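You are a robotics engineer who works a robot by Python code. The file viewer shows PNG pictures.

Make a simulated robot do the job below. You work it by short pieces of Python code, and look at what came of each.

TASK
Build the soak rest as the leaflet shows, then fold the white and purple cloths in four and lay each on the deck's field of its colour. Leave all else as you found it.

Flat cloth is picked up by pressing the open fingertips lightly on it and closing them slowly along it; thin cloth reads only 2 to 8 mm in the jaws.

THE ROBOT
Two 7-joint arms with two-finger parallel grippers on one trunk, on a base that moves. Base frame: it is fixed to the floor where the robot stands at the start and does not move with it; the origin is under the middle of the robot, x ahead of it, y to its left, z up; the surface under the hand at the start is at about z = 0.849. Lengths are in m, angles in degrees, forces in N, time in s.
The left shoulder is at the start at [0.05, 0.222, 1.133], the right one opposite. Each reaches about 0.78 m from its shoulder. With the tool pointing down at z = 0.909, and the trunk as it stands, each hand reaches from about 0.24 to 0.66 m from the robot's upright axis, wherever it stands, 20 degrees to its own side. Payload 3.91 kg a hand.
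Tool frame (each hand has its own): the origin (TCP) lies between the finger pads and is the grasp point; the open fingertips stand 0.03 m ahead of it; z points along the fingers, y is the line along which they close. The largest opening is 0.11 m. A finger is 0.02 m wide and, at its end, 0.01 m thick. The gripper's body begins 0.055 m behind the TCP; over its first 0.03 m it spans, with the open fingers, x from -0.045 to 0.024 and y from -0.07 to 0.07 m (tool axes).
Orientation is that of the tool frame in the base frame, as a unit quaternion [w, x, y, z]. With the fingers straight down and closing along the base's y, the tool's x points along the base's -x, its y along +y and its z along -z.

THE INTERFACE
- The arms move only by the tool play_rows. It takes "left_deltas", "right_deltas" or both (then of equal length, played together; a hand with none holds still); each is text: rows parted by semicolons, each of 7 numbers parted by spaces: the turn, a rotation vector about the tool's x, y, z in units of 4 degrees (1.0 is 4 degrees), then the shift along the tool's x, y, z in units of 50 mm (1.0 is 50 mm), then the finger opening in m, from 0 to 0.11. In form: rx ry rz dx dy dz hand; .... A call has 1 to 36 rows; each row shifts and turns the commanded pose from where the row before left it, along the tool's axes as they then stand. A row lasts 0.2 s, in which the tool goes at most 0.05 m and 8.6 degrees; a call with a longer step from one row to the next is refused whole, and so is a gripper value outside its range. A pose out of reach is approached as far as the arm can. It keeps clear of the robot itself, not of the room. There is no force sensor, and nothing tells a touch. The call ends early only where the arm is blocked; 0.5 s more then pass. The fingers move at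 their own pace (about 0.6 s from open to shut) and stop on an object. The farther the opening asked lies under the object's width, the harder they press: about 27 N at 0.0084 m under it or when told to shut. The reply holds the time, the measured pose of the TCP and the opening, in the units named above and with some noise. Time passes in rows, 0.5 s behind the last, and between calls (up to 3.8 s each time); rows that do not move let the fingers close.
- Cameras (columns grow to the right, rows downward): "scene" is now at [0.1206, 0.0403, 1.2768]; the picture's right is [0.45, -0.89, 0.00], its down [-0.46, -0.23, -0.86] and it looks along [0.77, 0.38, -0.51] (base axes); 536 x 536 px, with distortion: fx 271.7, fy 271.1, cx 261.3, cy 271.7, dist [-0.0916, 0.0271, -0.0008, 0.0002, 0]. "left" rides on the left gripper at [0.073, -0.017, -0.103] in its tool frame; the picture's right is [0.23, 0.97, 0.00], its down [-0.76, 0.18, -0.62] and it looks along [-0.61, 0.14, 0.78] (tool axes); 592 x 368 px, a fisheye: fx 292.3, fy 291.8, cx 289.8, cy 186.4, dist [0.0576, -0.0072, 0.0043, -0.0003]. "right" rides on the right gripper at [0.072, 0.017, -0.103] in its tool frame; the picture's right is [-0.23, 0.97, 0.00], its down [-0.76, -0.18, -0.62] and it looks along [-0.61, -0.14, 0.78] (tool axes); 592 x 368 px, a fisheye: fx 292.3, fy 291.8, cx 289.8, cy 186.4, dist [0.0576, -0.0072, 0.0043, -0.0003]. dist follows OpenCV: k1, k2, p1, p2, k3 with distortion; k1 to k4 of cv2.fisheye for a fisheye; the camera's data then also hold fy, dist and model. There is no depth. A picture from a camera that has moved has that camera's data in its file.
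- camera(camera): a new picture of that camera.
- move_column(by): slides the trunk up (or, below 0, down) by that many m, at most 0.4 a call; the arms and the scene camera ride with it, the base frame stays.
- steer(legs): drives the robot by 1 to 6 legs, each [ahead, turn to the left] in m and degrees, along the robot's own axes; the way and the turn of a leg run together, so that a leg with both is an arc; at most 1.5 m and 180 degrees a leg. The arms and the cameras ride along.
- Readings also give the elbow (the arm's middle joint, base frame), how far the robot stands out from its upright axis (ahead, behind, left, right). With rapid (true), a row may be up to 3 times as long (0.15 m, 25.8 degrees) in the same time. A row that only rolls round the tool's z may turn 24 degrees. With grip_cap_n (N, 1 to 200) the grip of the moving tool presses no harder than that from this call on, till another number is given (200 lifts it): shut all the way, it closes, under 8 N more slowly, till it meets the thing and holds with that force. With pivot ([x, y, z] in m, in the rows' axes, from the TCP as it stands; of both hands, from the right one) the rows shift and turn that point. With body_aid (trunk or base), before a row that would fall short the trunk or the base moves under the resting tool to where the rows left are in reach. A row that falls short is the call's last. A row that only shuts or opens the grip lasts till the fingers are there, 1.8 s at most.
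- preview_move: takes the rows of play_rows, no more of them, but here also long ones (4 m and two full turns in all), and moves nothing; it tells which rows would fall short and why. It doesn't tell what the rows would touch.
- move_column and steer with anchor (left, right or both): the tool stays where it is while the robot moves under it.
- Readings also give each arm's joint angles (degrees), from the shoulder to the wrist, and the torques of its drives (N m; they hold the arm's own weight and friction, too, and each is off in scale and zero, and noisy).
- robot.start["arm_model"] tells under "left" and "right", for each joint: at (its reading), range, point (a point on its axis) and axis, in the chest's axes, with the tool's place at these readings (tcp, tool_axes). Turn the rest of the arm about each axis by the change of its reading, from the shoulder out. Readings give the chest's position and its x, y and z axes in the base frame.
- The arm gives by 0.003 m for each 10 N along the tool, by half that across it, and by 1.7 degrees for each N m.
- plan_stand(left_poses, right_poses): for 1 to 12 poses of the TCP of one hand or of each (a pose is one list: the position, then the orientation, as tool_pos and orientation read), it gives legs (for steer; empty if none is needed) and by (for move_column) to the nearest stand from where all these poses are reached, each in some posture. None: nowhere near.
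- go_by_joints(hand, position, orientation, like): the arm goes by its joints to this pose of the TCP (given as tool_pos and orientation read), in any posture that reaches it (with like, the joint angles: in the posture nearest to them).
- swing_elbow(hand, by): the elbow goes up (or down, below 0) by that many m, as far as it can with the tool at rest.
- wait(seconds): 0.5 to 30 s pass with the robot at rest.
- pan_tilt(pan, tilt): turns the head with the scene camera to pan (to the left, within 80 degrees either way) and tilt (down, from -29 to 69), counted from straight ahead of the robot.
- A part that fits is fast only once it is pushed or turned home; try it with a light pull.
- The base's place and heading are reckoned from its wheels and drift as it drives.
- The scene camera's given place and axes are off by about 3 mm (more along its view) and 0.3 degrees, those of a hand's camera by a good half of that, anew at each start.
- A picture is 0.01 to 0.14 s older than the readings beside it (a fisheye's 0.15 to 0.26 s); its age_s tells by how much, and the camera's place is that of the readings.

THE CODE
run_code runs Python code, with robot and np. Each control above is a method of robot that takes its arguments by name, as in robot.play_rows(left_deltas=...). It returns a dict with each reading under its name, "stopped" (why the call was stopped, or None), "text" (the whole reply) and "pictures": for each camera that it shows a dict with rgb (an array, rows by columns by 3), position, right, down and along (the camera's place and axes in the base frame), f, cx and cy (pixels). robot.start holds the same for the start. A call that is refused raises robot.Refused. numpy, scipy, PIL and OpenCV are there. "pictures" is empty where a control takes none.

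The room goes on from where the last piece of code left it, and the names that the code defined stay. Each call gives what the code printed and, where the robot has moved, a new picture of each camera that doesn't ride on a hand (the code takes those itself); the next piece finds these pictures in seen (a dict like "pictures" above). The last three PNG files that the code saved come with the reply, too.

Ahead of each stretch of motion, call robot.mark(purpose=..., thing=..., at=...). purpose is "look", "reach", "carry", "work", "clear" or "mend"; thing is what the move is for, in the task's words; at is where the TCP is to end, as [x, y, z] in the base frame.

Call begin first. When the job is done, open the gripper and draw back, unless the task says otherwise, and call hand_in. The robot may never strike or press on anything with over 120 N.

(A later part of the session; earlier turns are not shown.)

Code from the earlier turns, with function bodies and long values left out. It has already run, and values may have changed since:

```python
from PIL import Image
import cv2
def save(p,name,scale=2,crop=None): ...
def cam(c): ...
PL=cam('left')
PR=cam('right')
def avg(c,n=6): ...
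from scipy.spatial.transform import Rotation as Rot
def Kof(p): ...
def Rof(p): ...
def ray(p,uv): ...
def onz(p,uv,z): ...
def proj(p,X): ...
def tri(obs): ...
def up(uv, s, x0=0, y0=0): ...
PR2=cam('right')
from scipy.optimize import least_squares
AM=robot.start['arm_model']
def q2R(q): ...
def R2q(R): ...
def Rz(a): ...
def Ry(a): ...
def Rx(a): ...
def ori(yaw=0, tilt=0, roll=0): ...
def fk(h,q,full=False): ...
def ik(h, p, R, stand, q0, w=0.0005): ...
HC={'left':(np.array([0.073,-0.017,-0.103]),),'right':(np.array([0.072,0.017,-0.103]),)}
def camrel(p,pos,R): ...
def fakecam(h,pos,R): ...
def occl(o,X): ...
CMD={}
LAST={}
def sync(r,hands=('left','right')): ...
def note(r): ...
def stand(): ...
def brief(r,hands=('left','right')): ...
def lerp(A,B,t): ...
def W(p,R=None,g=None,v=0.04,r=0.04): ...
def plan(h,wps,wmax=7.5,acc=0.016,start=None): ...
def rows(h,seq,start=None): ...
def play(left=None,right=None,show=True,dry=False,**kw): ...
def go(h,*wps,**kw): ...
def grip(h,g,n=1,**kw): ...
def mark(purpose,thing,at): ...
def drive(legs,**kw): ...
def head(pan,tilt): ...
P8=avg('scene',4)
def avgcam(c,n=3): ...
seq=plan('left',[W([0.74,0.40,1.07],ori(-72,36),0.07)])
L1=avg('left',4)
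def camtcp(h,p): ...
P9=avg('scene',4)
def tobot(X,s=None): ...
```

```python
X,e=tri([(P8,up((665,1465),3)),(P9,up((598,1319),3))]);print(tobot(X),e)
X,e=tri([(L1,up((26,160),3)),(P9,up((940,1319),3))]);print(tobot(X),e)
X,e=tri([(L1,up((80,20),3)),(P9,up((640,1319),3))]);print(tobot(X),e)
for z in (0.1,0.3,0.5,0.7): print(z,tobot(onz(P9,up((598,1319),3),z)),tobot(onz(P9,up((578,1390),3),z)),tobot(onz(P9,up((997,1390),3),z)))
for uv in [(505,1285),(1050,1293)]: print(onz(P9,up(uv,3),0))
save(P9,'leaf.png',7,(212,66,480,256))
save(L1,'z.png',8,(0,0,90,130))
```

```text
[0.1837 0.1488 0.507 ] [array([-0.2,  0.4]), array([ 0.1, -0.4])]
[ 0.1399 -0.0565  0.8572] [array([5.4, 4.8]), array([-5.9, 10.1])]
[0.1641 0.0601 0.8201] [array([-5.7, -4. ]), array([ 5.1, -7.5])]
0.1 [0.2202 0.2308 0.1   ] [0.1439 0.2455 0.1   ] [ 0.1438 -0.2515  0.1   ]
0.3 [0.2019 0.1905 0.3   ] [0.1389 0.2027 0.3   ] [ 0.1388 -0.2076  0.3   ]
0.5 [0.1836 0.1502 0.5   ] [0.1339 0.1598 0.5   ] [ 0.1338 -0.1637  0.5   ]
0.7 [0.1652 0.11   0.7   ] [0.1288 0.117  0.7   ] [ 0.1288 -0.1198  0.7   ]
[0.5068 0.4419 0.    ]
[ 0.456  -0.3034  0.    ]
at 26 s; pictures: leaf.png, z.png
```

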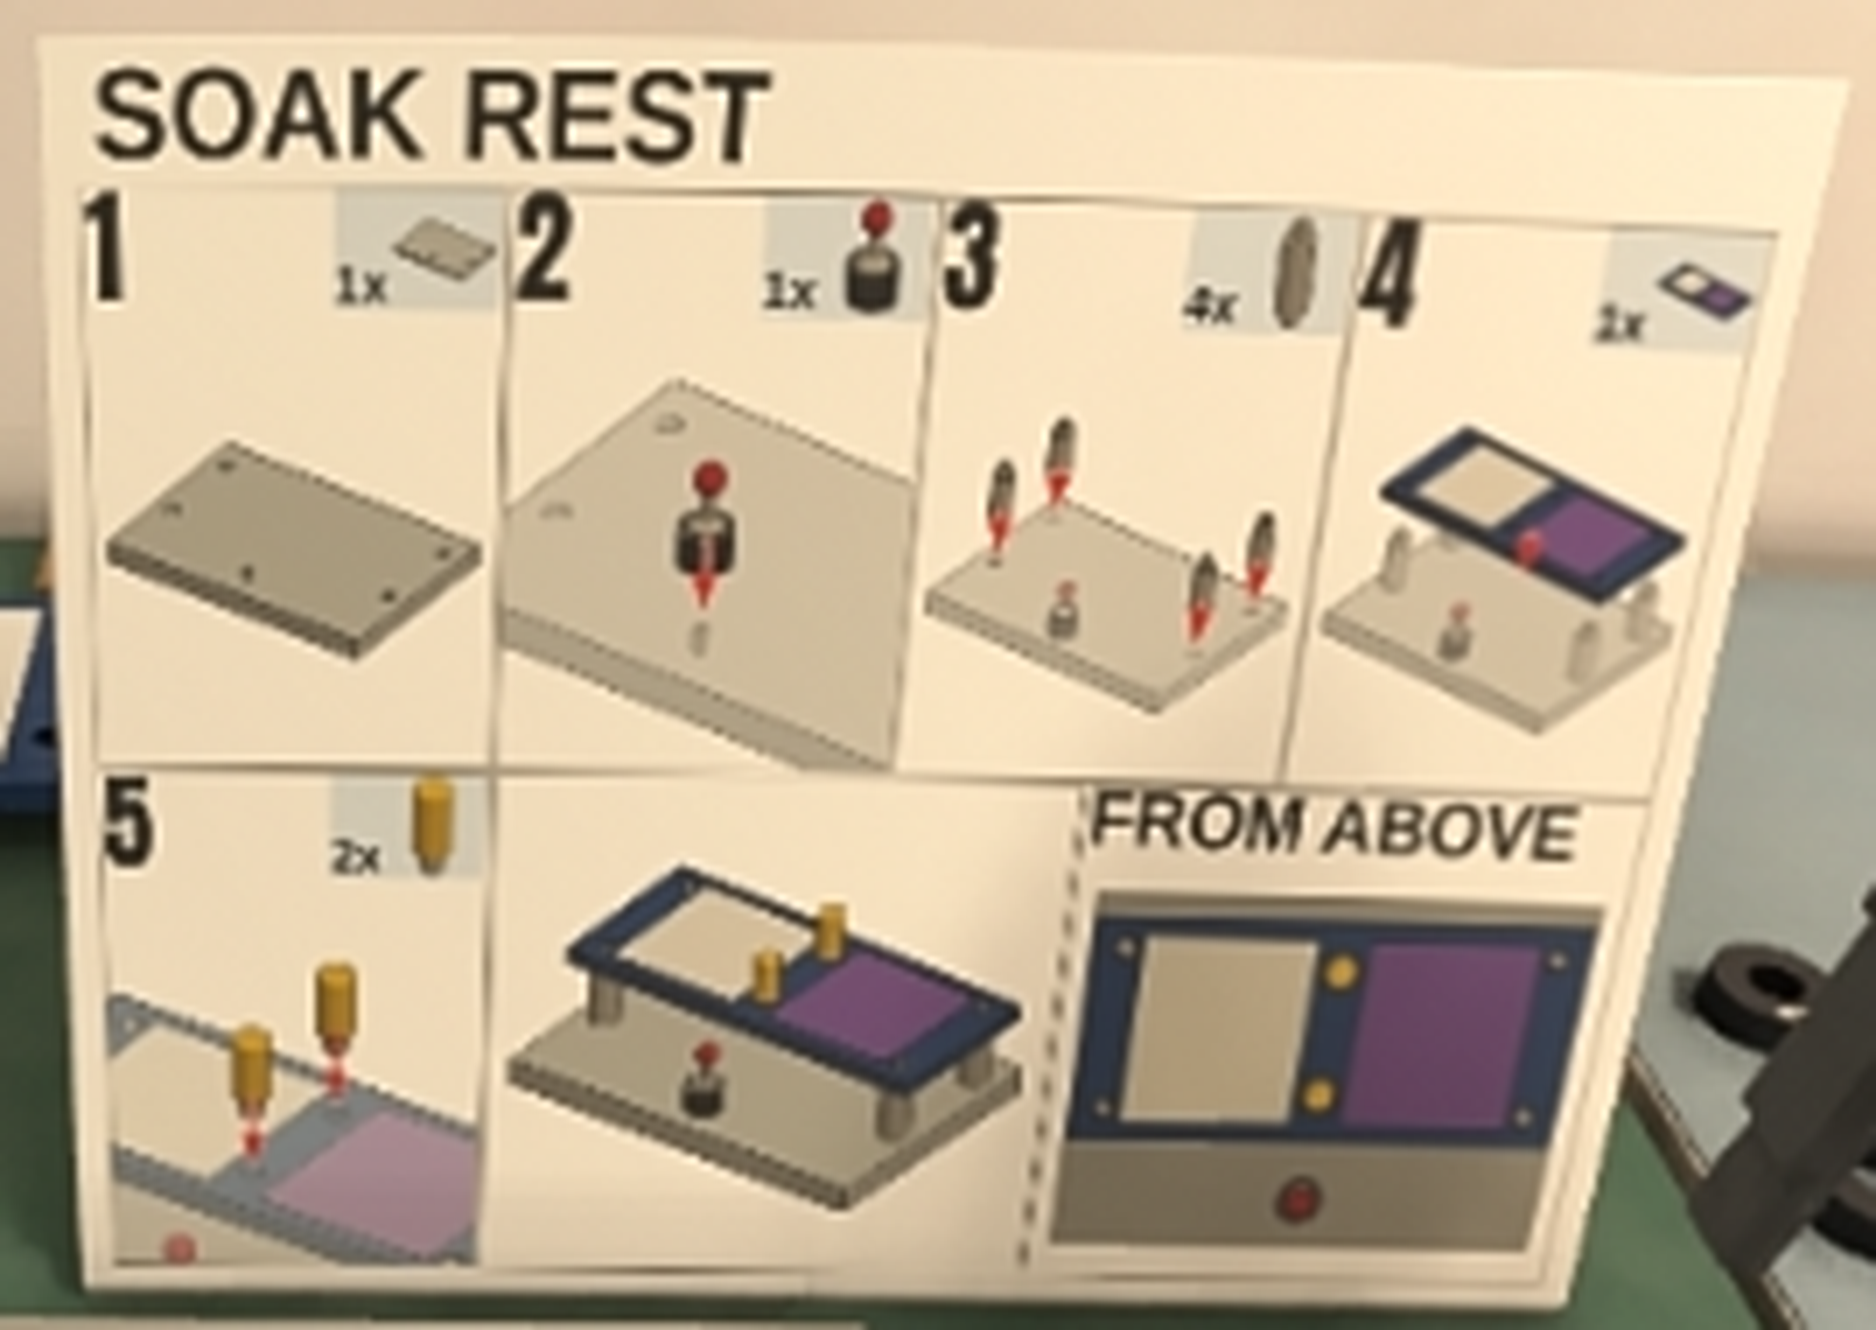

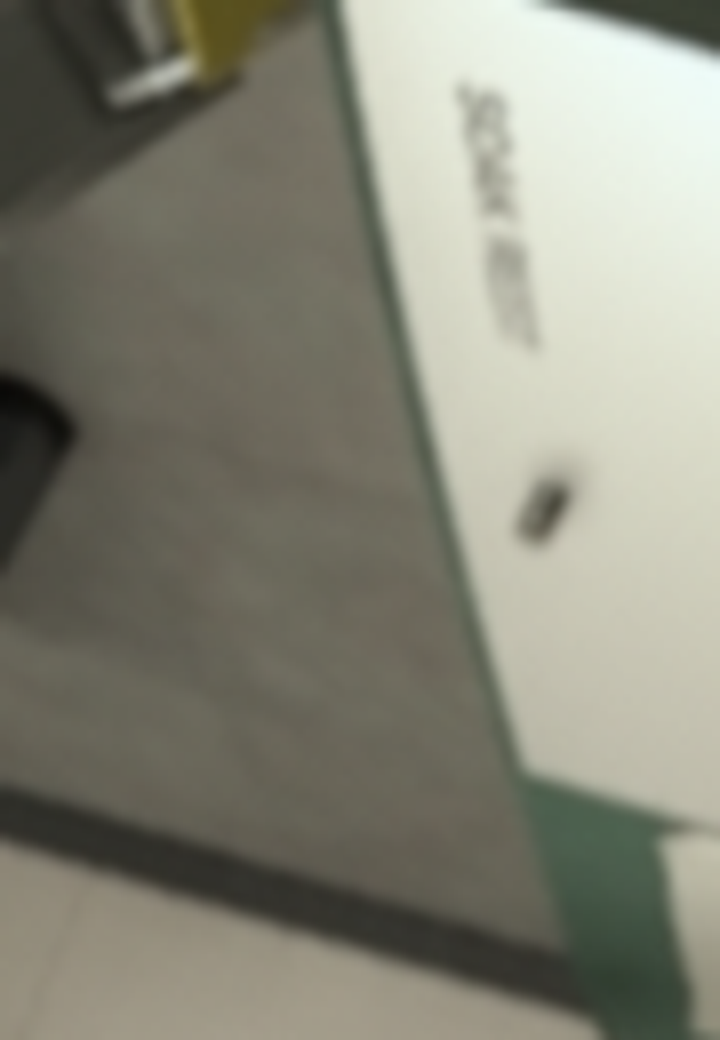

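```python
print([tobot(onz(L1,(30,10),z)) for z in (0,0.05,0.1,0.2)])
KB=np.array([0.785,0.421])
mark('reach','stylus with the red ball',[KB[0],KB[1],0.882])
r=go('left',W([KB[0],KB[1],0.965],ori(-72,0),0.06))
L2=avg('left',4);save(L2,'l.png',3)
print(camtcp('left',L2)[0]-CMD['left'][0])
```

```text
[array([-0.5741, -1.1217,  0.    ]), array([-0.5281, -1.0504,  0.05  ]), array([-0.4822, -0.9792,  0.1   ]), array([-0.3903, -0.8366,  0.2   ])]
t 28.2 stopped None stand [ 0.2176  0.0726 -3.1757  1.1332]
  left [0.7869 0.4187 0.966 ] err mm [ 1.9 -2.3  1. ] rot [ 0.2 -0.1 -0.2] grip 0.0608 q [-61.4, 142.5, 34.5, 62.1, 128.8, -71.4, -62.1] tq [10.46, 2.13, 5.17, -3.07, -0.04, 0.04, -0.01] elbow [0.5102, 0.4521, 1.2368]
[ 0.0021 -0.0026  0.0006]
at 28 s; pictures: scene, l.png
```

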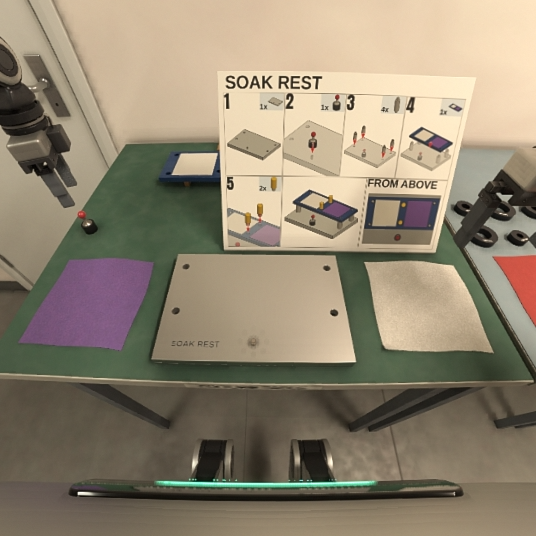

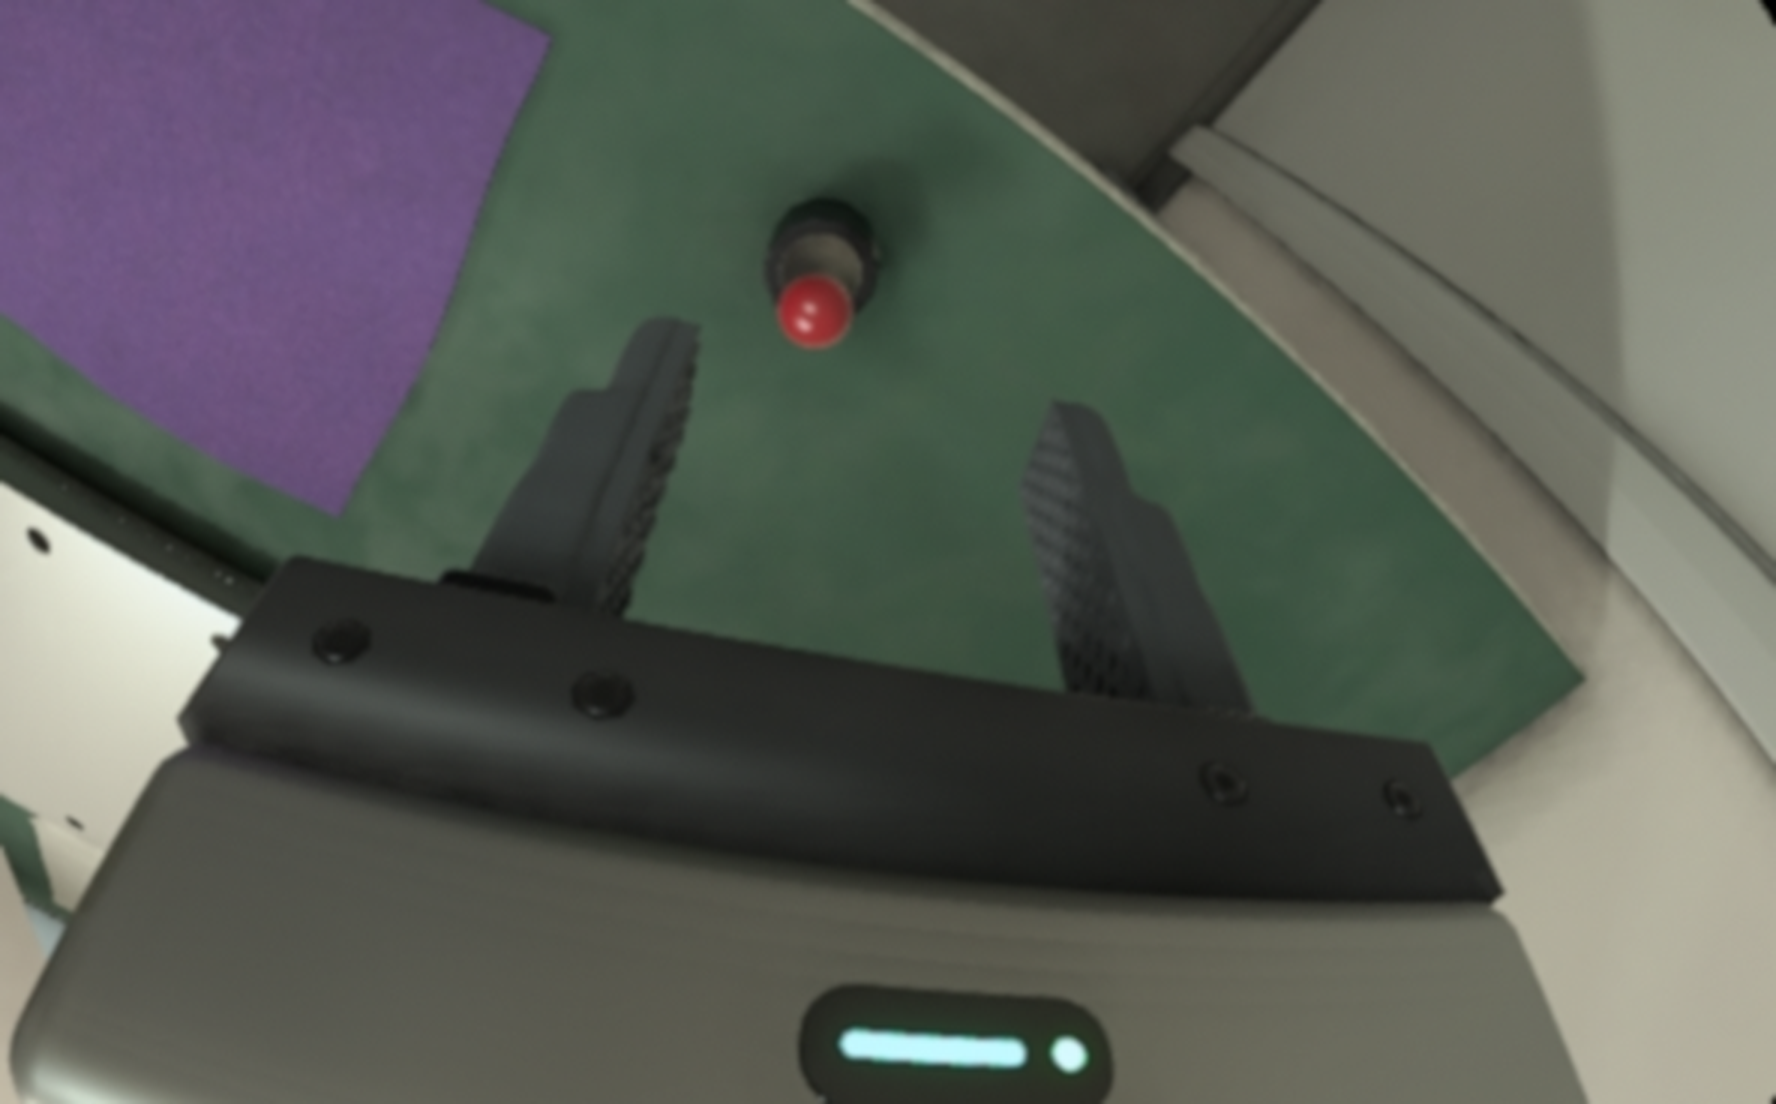

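```python
def toolcam(h,p=None):
    c=dict(p or (PL if h=='left' else PR)); c['position']=HM[h][0]; c['right'],c['down'],c['along']=HM[h][1].T; return c
HM={'left':[np.array([0.073,-0.017,-0.103]),HC['left'][1]],'right':[np.array([0.072,0.017,-0.103]),HC['right'][1]]}
def overlay(p,pts,name,scale=6,crop=None,col=(255,255,0),lines=None):
    im=p['rgb'];x0=y0=0
    if crop is not None: x0,y0,x1,y1=[int(c) for c in crop];x0=max(x0,0);y0=max(y0,0);im=im[y0:y1,x0:x1]
    im=np.array(Image.fromarray(im).resize((int(im.shape[1]*scale),int(im.shape[0]*scale)),Image.BICUBIC))
    f=lambda u:((np.array(u)-[x0,y0]+0.5)*scale-0.5)
    for u in np.array(pts).reshape(-1,2):
        a=f(u);cv2.circle(im,(int(round(a[0])),int(round(a[1]))),2,col,-1)
    for l in lines or []:
        cv2.polylines(im,[np.round(f(l)*16).astype(np.int32)],False,(0,255,255),1,cv2.LINE_AA,4)
    Image.fromarray(im).save(name)
def bright(p,g=0.6):
    q=dict(p);q['rgb']=(255*(p['rgb']/255.)**g).astype(np.uint8);return q
tc=toolcam('left');g=0.06
pts=[[x,s*g/2,0.03] for x in(-.01,.01) for s in(-1,1)]+[[x,s*(g/2+.01),0.03] for x in(.01,) for s in(-1,1)]
print(proj(tc,pts))
overlay(bright(L2),proj(tc,pts),'z.png',9,(190,55,390,190))
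X,e=tri([(L2,up((814,311),3)),(P9,up((245,644),3)),(P8,up((554,721),3))]);print('ball',X,e)
for z in (0.895,0.9,0.905):print(onz(L2,up((814,311),3),z))
print(onz(L2,up((822,268),3),0.871))
```

```text
[[230.5395 145.1007]
 [338.2958 166.2201]
 [235.3666 111.2744]
 [350.4105 135.5846]
 [215.6903 107.6885]
 [367.864  139.7763]]
ball [0.7766 0.4142 0.8951] [array([1.1, 3. ]), array([-0.5,  0.1]), array([-0.3,  0.5])]
[0.775  0.4156 0.895 ]
[0.7742 0.4176 0.9   ]
[0.7735 0.4195 0.905 ]
[0.7749 0.4169 0.871 ]
at 28 s; pictures: z.png
```

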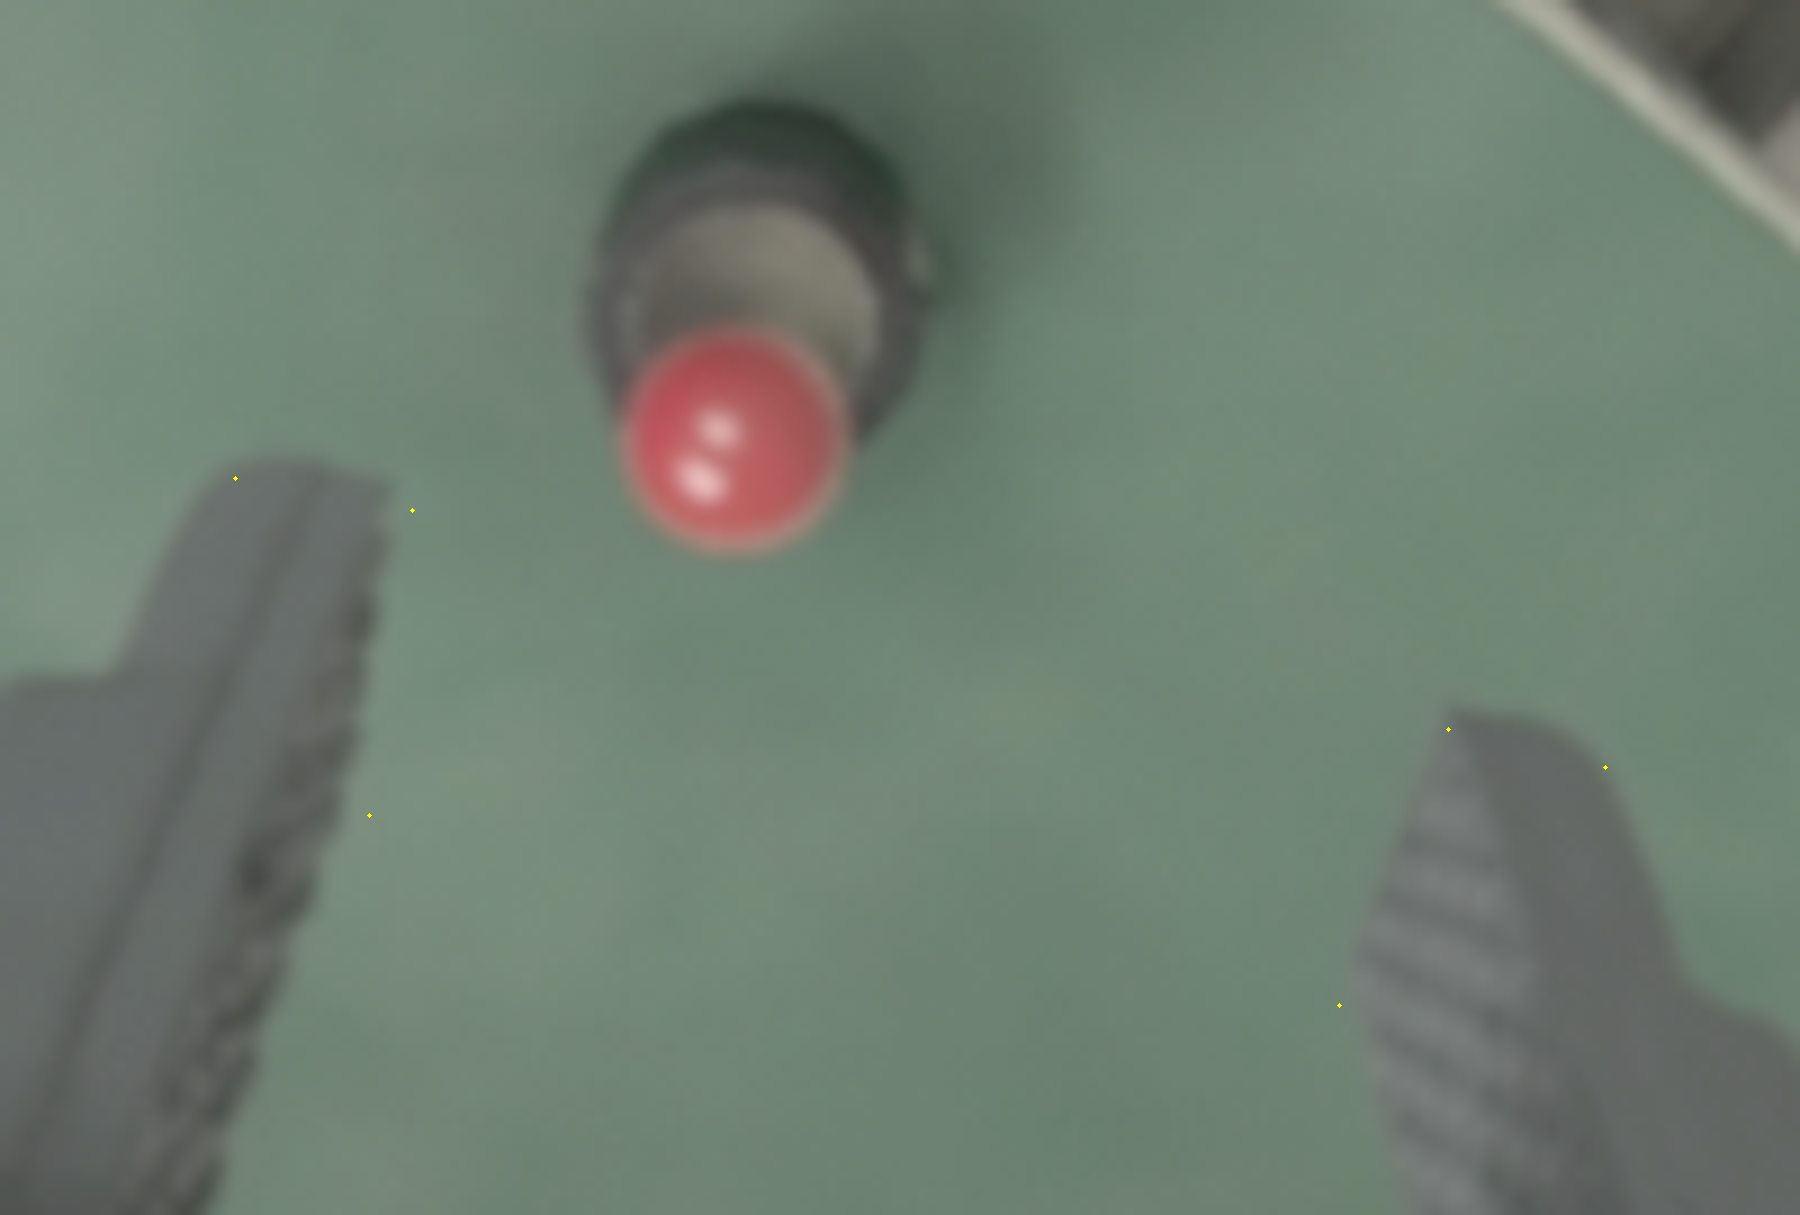

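```python
def crops(items,name,half=20,scale=12,gam=0.6):
    ims=[]
    for p,uv in items:
        u,v=int(round(uv[0])),int(round(uv[1]));im=cv2.copyMakeBorder(p['rgb'],half,half,half,half,0)[v:v+2*half,u:u+2*half]
        im=(255*(im/255.)**gam).astype(np.uint8)
        im=np.array(Image.fromarray(im).resize((2*half*scale,)*2,Image.BICUBIC))
        a=(np.array(uv)-[u-half,v-half]+0.5)*scale-0.5
        cv2.drawMarker(im,(int(round(a[0])),int(round(a[1]))),(255,255,0),cv2.MARKER_CROSS,10,1)
        ims.append(im)
    while len(ims)%4 and len(ims)>4: ims.append(np.zeros_like(ims[0]))
    Image.fromarray(np.vstack([np.hstack(ims[i:i+4]) for i in range(0,len(ims),4)])).save(name)
PRa=avg('right',4)
it=[]
for h,p,g in (('left',PL,0.11),('left',L1,0.07),('right',PRa,0.11),('right',PR2,0.11)):
    for s in(-1,1): it.append((p,proj(toolcam(h),[0.01,s*g/2,0.03])))
print([i[1] for i in it])
crops(it,'z.png',20,10)
```

```text
[array([186.688 , 102.7105]), array([392.6493, 145.9635]), array([225.5062, 109.4564]), array([359.2257, 137.6848]), array([186.248 , 143.8542]), array([392.8734, 100.2695]), array([186.248 , 143.8542]), array([392.8734, 100.2695])]
at 28 s; pictures: z.png
```

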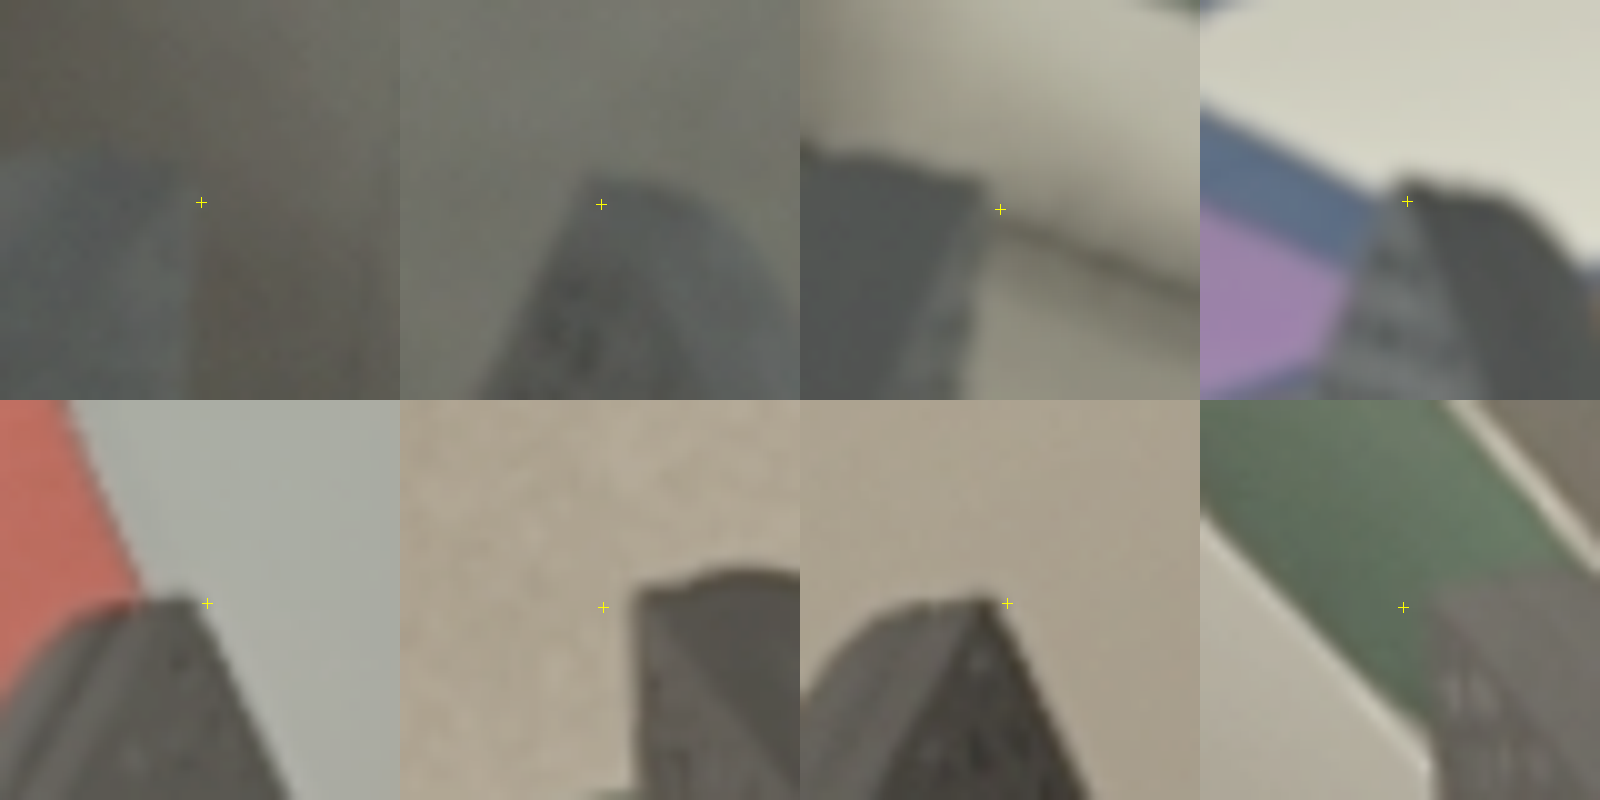

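```python
def calib(h,obs):
    p0=HM[h][0].copy()
    def f(d):
        c=toolcam(h);c['position']=p0+d
        return np.concatenate([proj(c,X)-uv for X,uv in obs])
    s=least_squares(f,np.zeros(3));print(h,s.x,np.round(s.fun,1));HM[h][0]=p0+s.x
calib('left',[([.01,-.055,.03],it[0][1]+[-.7,-3]),([.01,.055,.03],it[1][1]+[-1.4,-3.4]),([.01,-.035,.03],it[2][1]+[-1,-3.2]),([.01,.035,.03],it[3][1]+[-1.1,-3.1])])
calib('right',[([.01,-.055,.03],it[4][1]+[-1.6,-1.4]),([.01,.055,.03],it[5][1]+[3,-1.7])])
LOG=[]
def hand(h,n=4):
    # picture with the pose taken from the commanded tool pose and the corrected mount
    p=avg(h,n);p['raw']={k:p[k] for k in('position','right','down','along')};ct,cR=camtcp(h,p)
    p['cmd']=CMD[h];p['h']=h;p['camtcp']=(ct,cR);p['read']=np.array(LAST[h+'_tool_pos']);p['grip']=LAST[h+'_grip_width']
    return place(p)
def place(p):
    h=p['h'];pos,R=p['cmd'][0],p['camtcp'][1]
    p['position']=pos+R@HM[h][0];p['right'],p['down'],p['along']=(R@HM[h][1]).T;return p
L2=hand('left')
for z in (0.895,0.9,0.905):print(onz(L2,up((814,311),3),z))
def circ(c,r,n=60,R=np.eye(3)):
    t=np.linspace(0,2*np.pi,n);return np.array(c)+np.c_[r*np.cos(t),r*np.sin(t),0*t]@R.T
c=onz(L2,up((755,305),9,190,55),0.869);print(c)
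overlay(bright(L2),[],'z.png',14,(240,55,310,125),lines=[proj(L2,circ([c[0],c[1],z],0.013)) for z in(0.849,0.869)])
```

```text
left [-0.001   0.0008 -0.0013] [-0.  -0.1  0.1  0.3  0.1 -0.  -0.2 -0.1]
right [-0.002  -0.0008  0.0025] [ 0.1  0.4 -0.1 -0.3]
[0.7741 0.4173 0.895 ]
[0.7734 0.4192 0.9   ]
[0.7726 0.4211 0.905 ]
[0.774  0.4182 0.869 ]
at 28 s; pictures: z.png
```

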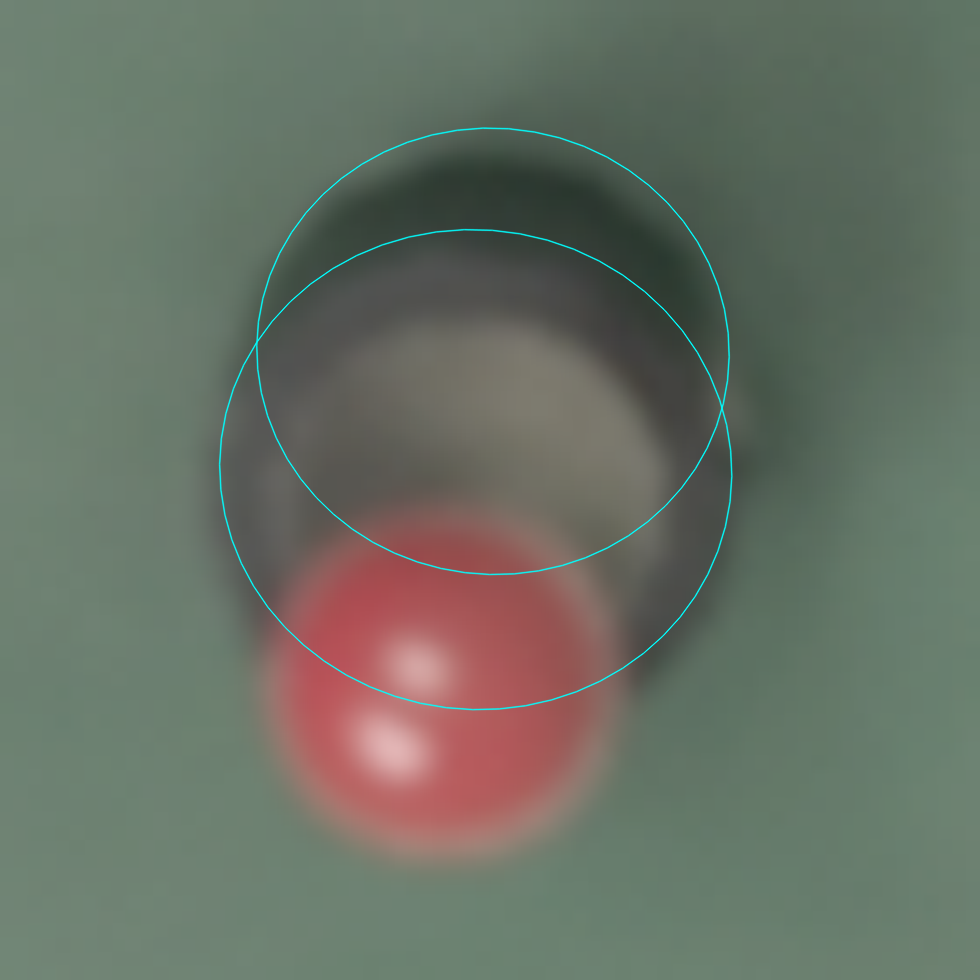

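```python
KB=np.array([0.7742,0.4168])
mark('reach','stylus with the red ball',[KB[0],KB[1],0.882])
r=go('left',W([KB[0],KB[1],0.925],None,0.05,r=0.015),W([KB[0],KB[1],0.882],None,0.045,v=0.025))
L3=hand('left')
r=grip('left',0.0)
L4=hand('left')
Image.fromarray(np.hstack([bright(L3)['rgb'][40:260,190:390],bright(L4)['rgb'][40:260,190:390]])).resize((1600,880),Image.BICUBIC).save('l.png')
for p in (L3,L4): print(p['camtcp'][0]-p['cmd'][0],p['read']-p['cmd'][0])
```

```text
t 29.8 stopped None stand [ 0.2177  0.0726 -3.1757  1.1332]
  left [0.7747 0.4143 0.8811] err mm [ 0.5 -2.5 -0.9] rot [ 0.3 -0.  -0.2] grip 0.0447 q [-66.6, 146.0, 24.1, 65.7, 136.2, -57.0, -63.4] tq [10.36, 1.95, 4.61, -3.47, -0.13, -0.02, 0.03] elbow [0.5259, 0.4358, 1.2133]
t 30.6 stopped None stand [ 0.2176  0.0726 -3.1757  1.1332]
  left [0.7747 0.4142 0.8813] err mm [ 0.5 -2.6 -0.7] rot [ 0.3 -0.  -0.2] grip 0.0273 q [-66.6, 146.0, 24.2, 65.7, 136.2, -57.0, -63.4] tq [10.29, 1.78, 4.25, -3.45, 0.05, 0.01, -0.01] elbow [0.5259, 0.4358, 1.2133]
[-0.0006 -0.0029 -0.0002] [ 0.0005 -0.0025 -0.0009]
[-0.0006 -0.003  -0.0002] [ 0.0005 -0.0026 -0.0007]
at 31 s; pictures: scene, l.png
```

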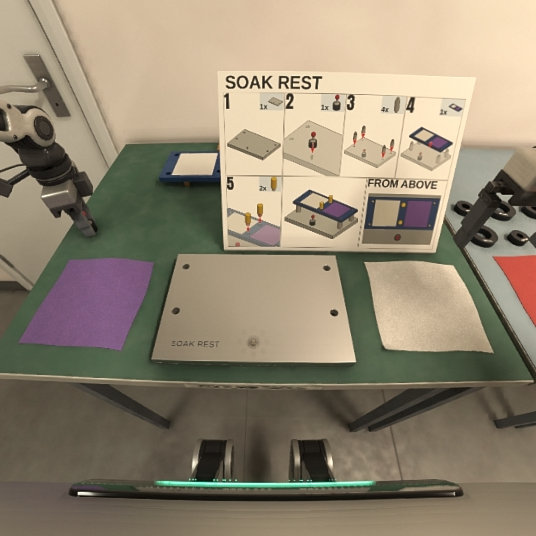

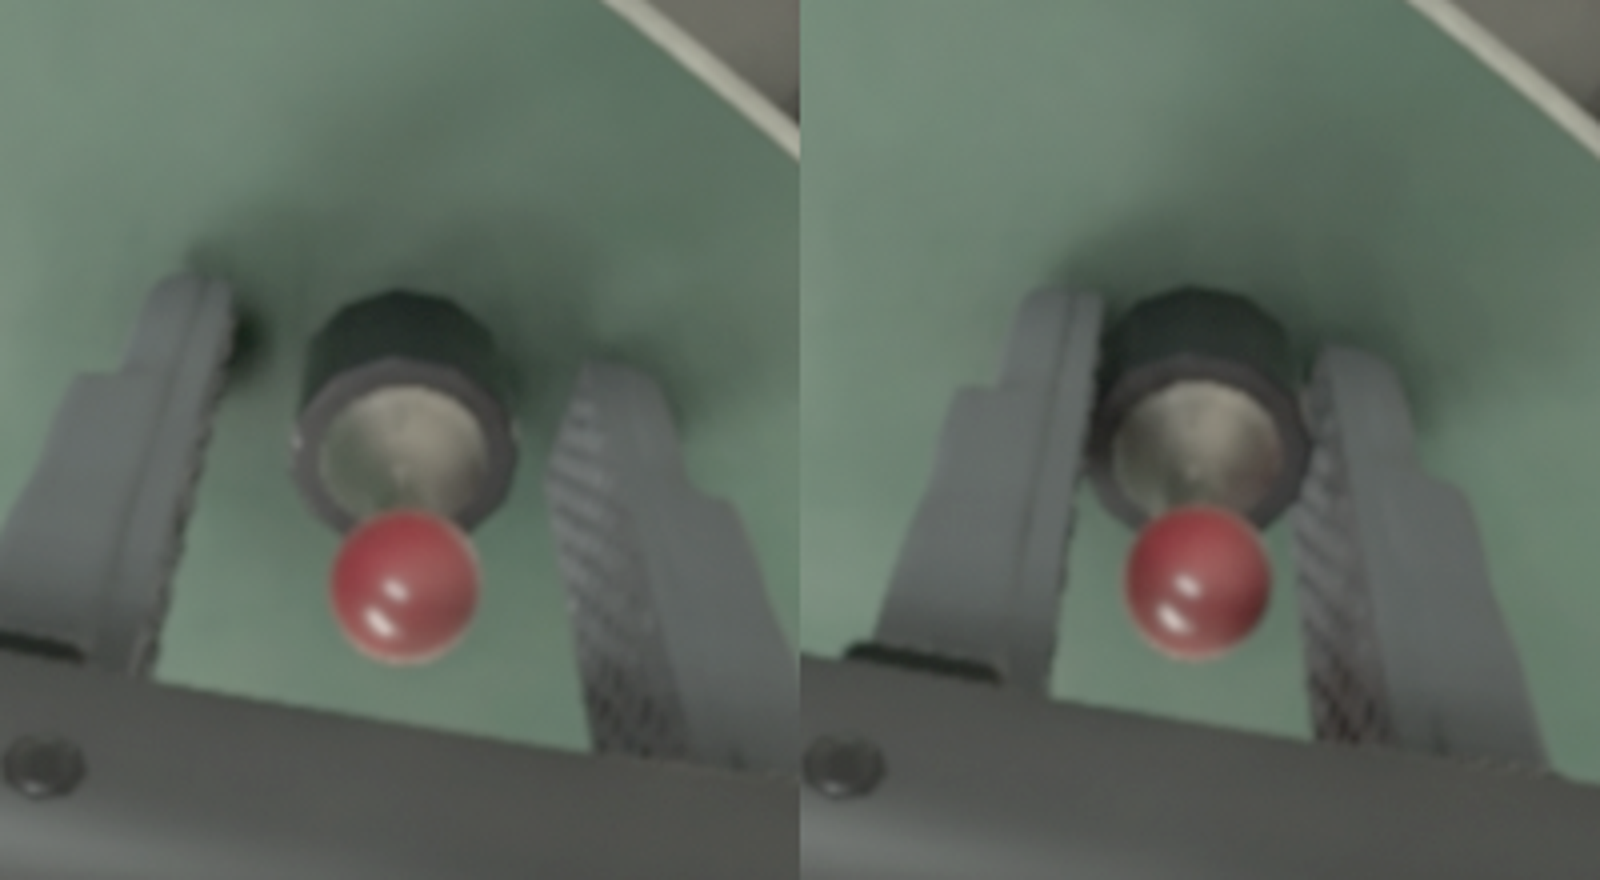

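```python
print(tri([(L1,up((552,488),8)),(P9,up((759,1028),3))]), tri([(L1,up((533,538),8)),(P9,up((759,1019),3))]))
SD=onz(P9,up((759,1028),3),0.869);print(SD)
seq=plan('left',[W([KB[0],KB[1],0.96]),W([SD[0]+0.02,SD[1]+0.03,0.96],ori(-72)),W([SD[0],SD[1],0.945],v=0.02)])
play(left=seq,dry=True)
mark('carry','stylus with the red ball',[SD[0],SD[1],0.902])
r=play(left=seq)
L5=hand('left',6);save(bright(L5,0.8),'l.png',3)
p=L5;print(p['camtcp'][0]-p['cmd'][0],p['read']-p['cmd'][0])
```

```text
(array([0.4928, 0.0711, 0.8701]), [array([0.9, 1.1]), array([-0.8,  1.4])]) (array([0.4932, 0.0704, 0.8812]), [array([0.6, 0.8]), array([-0.6,  1. ])])
[0.4953 0.0699 0.869 ]
16 rows; left hand would fall short: row 12, 13, 14, 15, 16 (row 12: joint 1, 2 at its end (1 is at the shoulder); short by 0.016 m and 0.0 degrees; another posture of the arm reaches the last pose; with body_aid the robot looks for a place from which the rows are in reach)
t 33.5 stopped None stand [ 0.2165  0.0723 -3.1757  1.133 ]
  left [0.5556 0.1504 0.9608] err mm [60.3 80.5 15.8] rot [ 0.3 -0.  -0.2] grip 0.0273 q [-66.1, 146.8, 69.0, 123.9, 102.8, -73.3, 16.2] tq [8.04, -0.12, 6.86, -1.64, 0.14, 0.07, -0.05] elbow [0.5268, 0.4263, 1.2335]
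[0.0603 0.0789 0.0172] [0.0603 0.0805 0.0158]
at 33 s; pictures: scene, l.png
```

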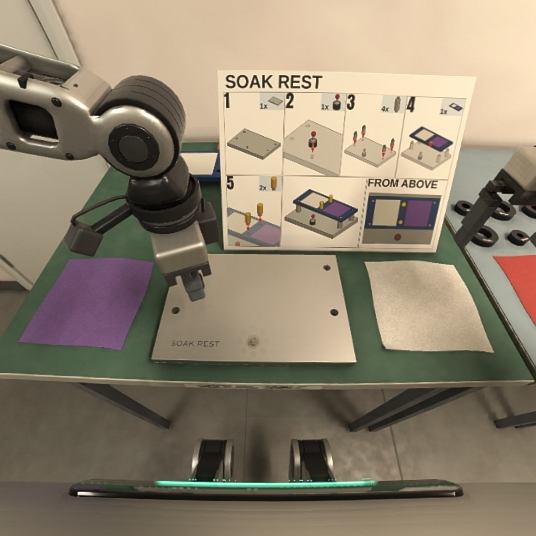

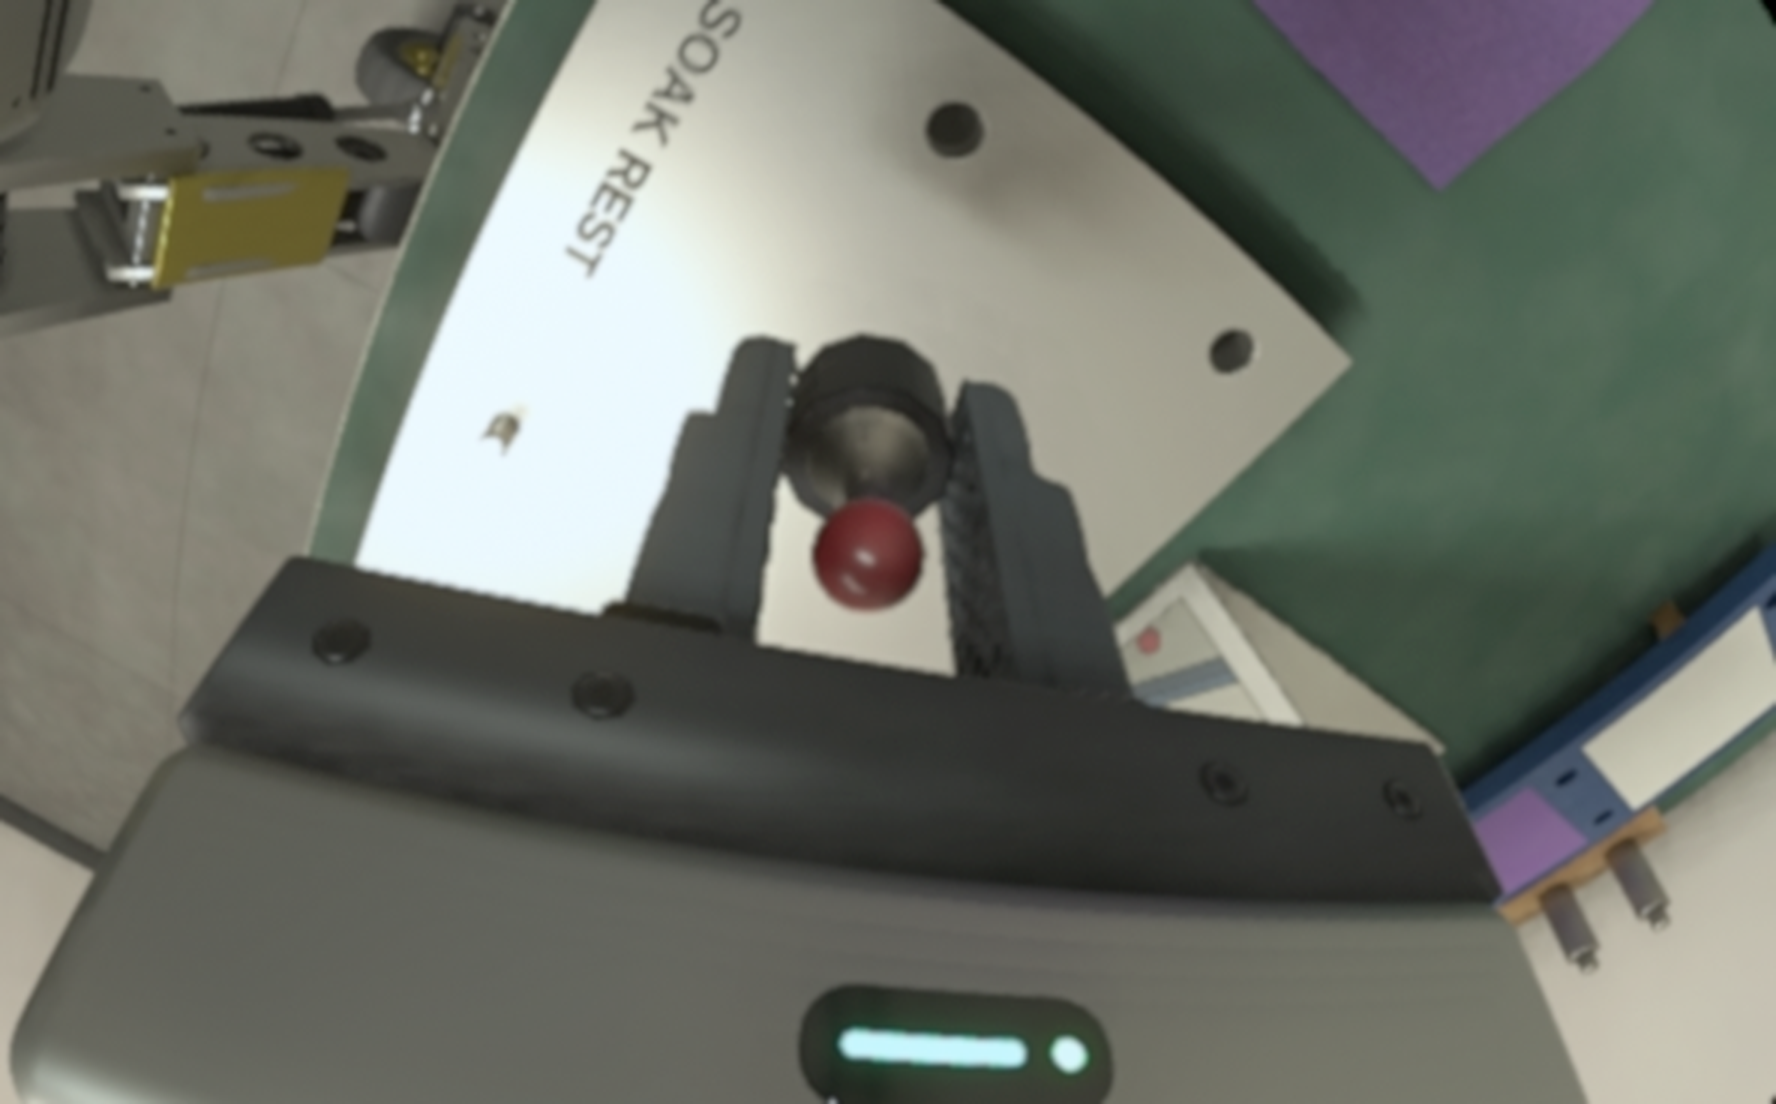

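```python
print(r['text'])
sync(r,['left'])
_play=play
def play(left=None,right=None,dry=False,force=False,**kw):
    sq={k:list(v) for k,v in (('left',left),('right',right)) if v}
    n=max(len(v) for v in sq.values())
    for v in sq.values(): v+= [v[-1]]*(n-len(v))
    t=robot.preview_move(**{h+'_deltas':rows(h,v[:36]) for h,v in sq.items()})['text']
    if dry: print(n,'rows;',t); return t
    if 'every row is in reach' not in t and not force: raise RuntimeError(t)
    r=_play(**sq,**kw)
    for h in sq:
        if np.linalg.norm(np.array(r[h+'_tool_pos'])-CMD[h][0])>0.012: print('!!! OFF',r['text'])
    return r
def swivel(h,p,R,st,q0,q1s):
    Rc=Rz(st[2]);c=np.array([st[0],st[1],st[3]]);pl=Rc.T@(np.array(p)-c);Rl=Rc.T@R
    lo,hi=np.array(AM[h]['range']).T;q=np.array(q0,float);out=[]
    for q1 in q1s:
        def f(x):
            a,B=fk(h,np.r_[q1,x]); return np.r_[(a-pl)*10,Rot.from_matrix(B@Rl.T).as_rotvec()*2]
        s=least_squares(f,q[1:]);q=np.r_[q1,s.x];pts=fk(h,q,True)[2]@Rc.T+c
        out.append((q,s.cost,min((q-lo).min(),(hi-q).min()),pts[3]))
    return out
for o in swivel('left',[SD[0],SD[1],0.902],ori(-72),stand(),r['left_joint angles'],range(-60,171,15)): print(np.round(o[0]),round(o[1],5),round(o[2]),o[3])
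L5['cmd']=CMD['left'];place(L5)
for uv,zs in [((400,75),(0.1,)),((357,75),(0.1,)),((165,230),(0.7,0.8,0.9)),((340,220),(0.5,0.6)),((160,85),(0.8,0.9)),((60,50),(0.9,1.0))]:
    d=ray(L5,up(uv,3))[0];print(uv,[tobot(onz(L5,up(uv,3),z)) for z in zs])
```

```text
time_s: 33.5
left_tool_pos: [0.5556, 0.1504, 0.9608]
left_orientation: [-0.001, 0.589, 0.808, 0.002]
left_grip_width: 0.0273
left_joint angles: [-66.1, 146.8, 69.0, 123.9, 102.8, -73.3, 16.2]
left_joint torques: [8.04, -0.12, 6.86, -1.64, 0.14, 0.07, -0.05]
left_elbow: [0.5268, 0.4263, 1.2335]
left hand out of reach, approached as far as the arm can: row 12 (row 12: joint 1, 2 at its end (1 is at the shoulder); short by 0.015 m and 0.0 degrees)
right_tool_pos: [0.577, -0.2895, 1.0049]
right_orientation: [0.0, 0.028, 1.0, 0.0]
right_grip_width: 0.1099
right_joint angles: [75.9, 73.3, -61.2, 113.3, -87.6, 105.6, -140.6]
right_joint torques: [6.71, 1.96, 4.09, -0.35, 0.02, -0.1, 0.02]
right_elbow: [0.3399, -0.4386, 1.1166]
left joints allow a turn about the tool's z of: [180.0, -150.0]
trunk travel left (down, up): [-0.375, 0.107]
robot x, y, heading: [0.215, 0.0721, -3.4]
stands out: [0.426, 0.293, 0.436, 0.569]
chest position: [0.2165, 0.0723, 1.133]
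chest axes: [[0.9985, -0.0554, 0.0001], [0.0554, 0.9985, -0.0001], [-0.0001, 0.0001, 1.0]]
head pan, tilt: [0.0, 52.0]
[-60. 174.  56. 124. 103. -50.  35.] 0.0 -27 [0.5425 0.2904 1.2724]
[-45. 186.  45. 124. 122. -32.  23.] 0.0 -39 [0.4937 0.2318 1.3311]
[-30. 203.  36. 124. 177. -19. -23.] 0.0 -56 [0.4196 0.1545 1.3575]
[-15. 222.  31. 124. 236. -31. -74.] 0.0 -75 [0.3387 0.0797 1.3345]
[  0. 238.  33. 124. 255. -48. -87.] 0.0 -91 [0.2813 0.0332 1.2824]
[ 15. 247.  39. 124. 263. -59. -90.] 0.0 -100 [0.2516 0.0128 1.2362]
[ 30. 253.  49. 124. 267. -67. -90.] 0.0 -106 [0.2371 0.0046 1.2037]
[ 45. 256.  61. 124. 270. -72. -91.] 0.0 -109 [0.2291 0.0011 1.1803]
[ 60. 257.  73. 124. 272. -76. -91.] 0.0 -110 [ 0.224  -0.0004  1.1619]
[ 75. 258.  86. 124. 273. -79. -90.] 0.0 -111 [ 0.2205 -0.0009  1.1457]
[ 90. 258.  99. 124. 275. -83. -90.] 0.0 -111 [ 0.2178 -0.0006  1.13  ]
[105. 257. 111. 124. 277. -86. -90.] 0.0 -113 [0.2157 0.0005 1.1129]
[120. 255. 124. 124. 279. -91. -89.] 0.0 -115 [0.2143 0.003  1.0924]
[135. 251. 135. 124. 282. -96. -88.] 0.0 -118 [0.2145 0.0082 1.0647]
[ 150.  245.  144.  124.  287. -105.  -86.] 0.0 -123 [0.2191 0.0203 1.0237]
[ 165.  233.  149.  124.  296. -118.  -81.] 0.0 -132 [0.2375 0.0494 0.9635]
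(400, 75) [array([-0.0901, -0.2008,  0.1   ])]
(357, 75) [array([-0.1403, -0.2243,  0.1   ])]
(165, 230) [array([ 0.0505, -0.1053,  0.7   ]), array([ 0.1169, -0.0332,  0.8   ]), array([0.1834, 0.0388, 0.9   ])]
(340, 220) [array([ 0.0629, -0.1695,  0.5   ]), array([ 0.1036, -0.1116,  0.6   ])]
(160, 85) [array([0.102 , 0.0182, 0.8   ]), array([0.1741, 0.0709, 0.9   ])]
(60, 50) [array([0.1437, 0.0675, 0.9   ]), array([0.2341, 0.1222, 1.    ])]
at 33 s; pictures: none, as the robot has not moved
```

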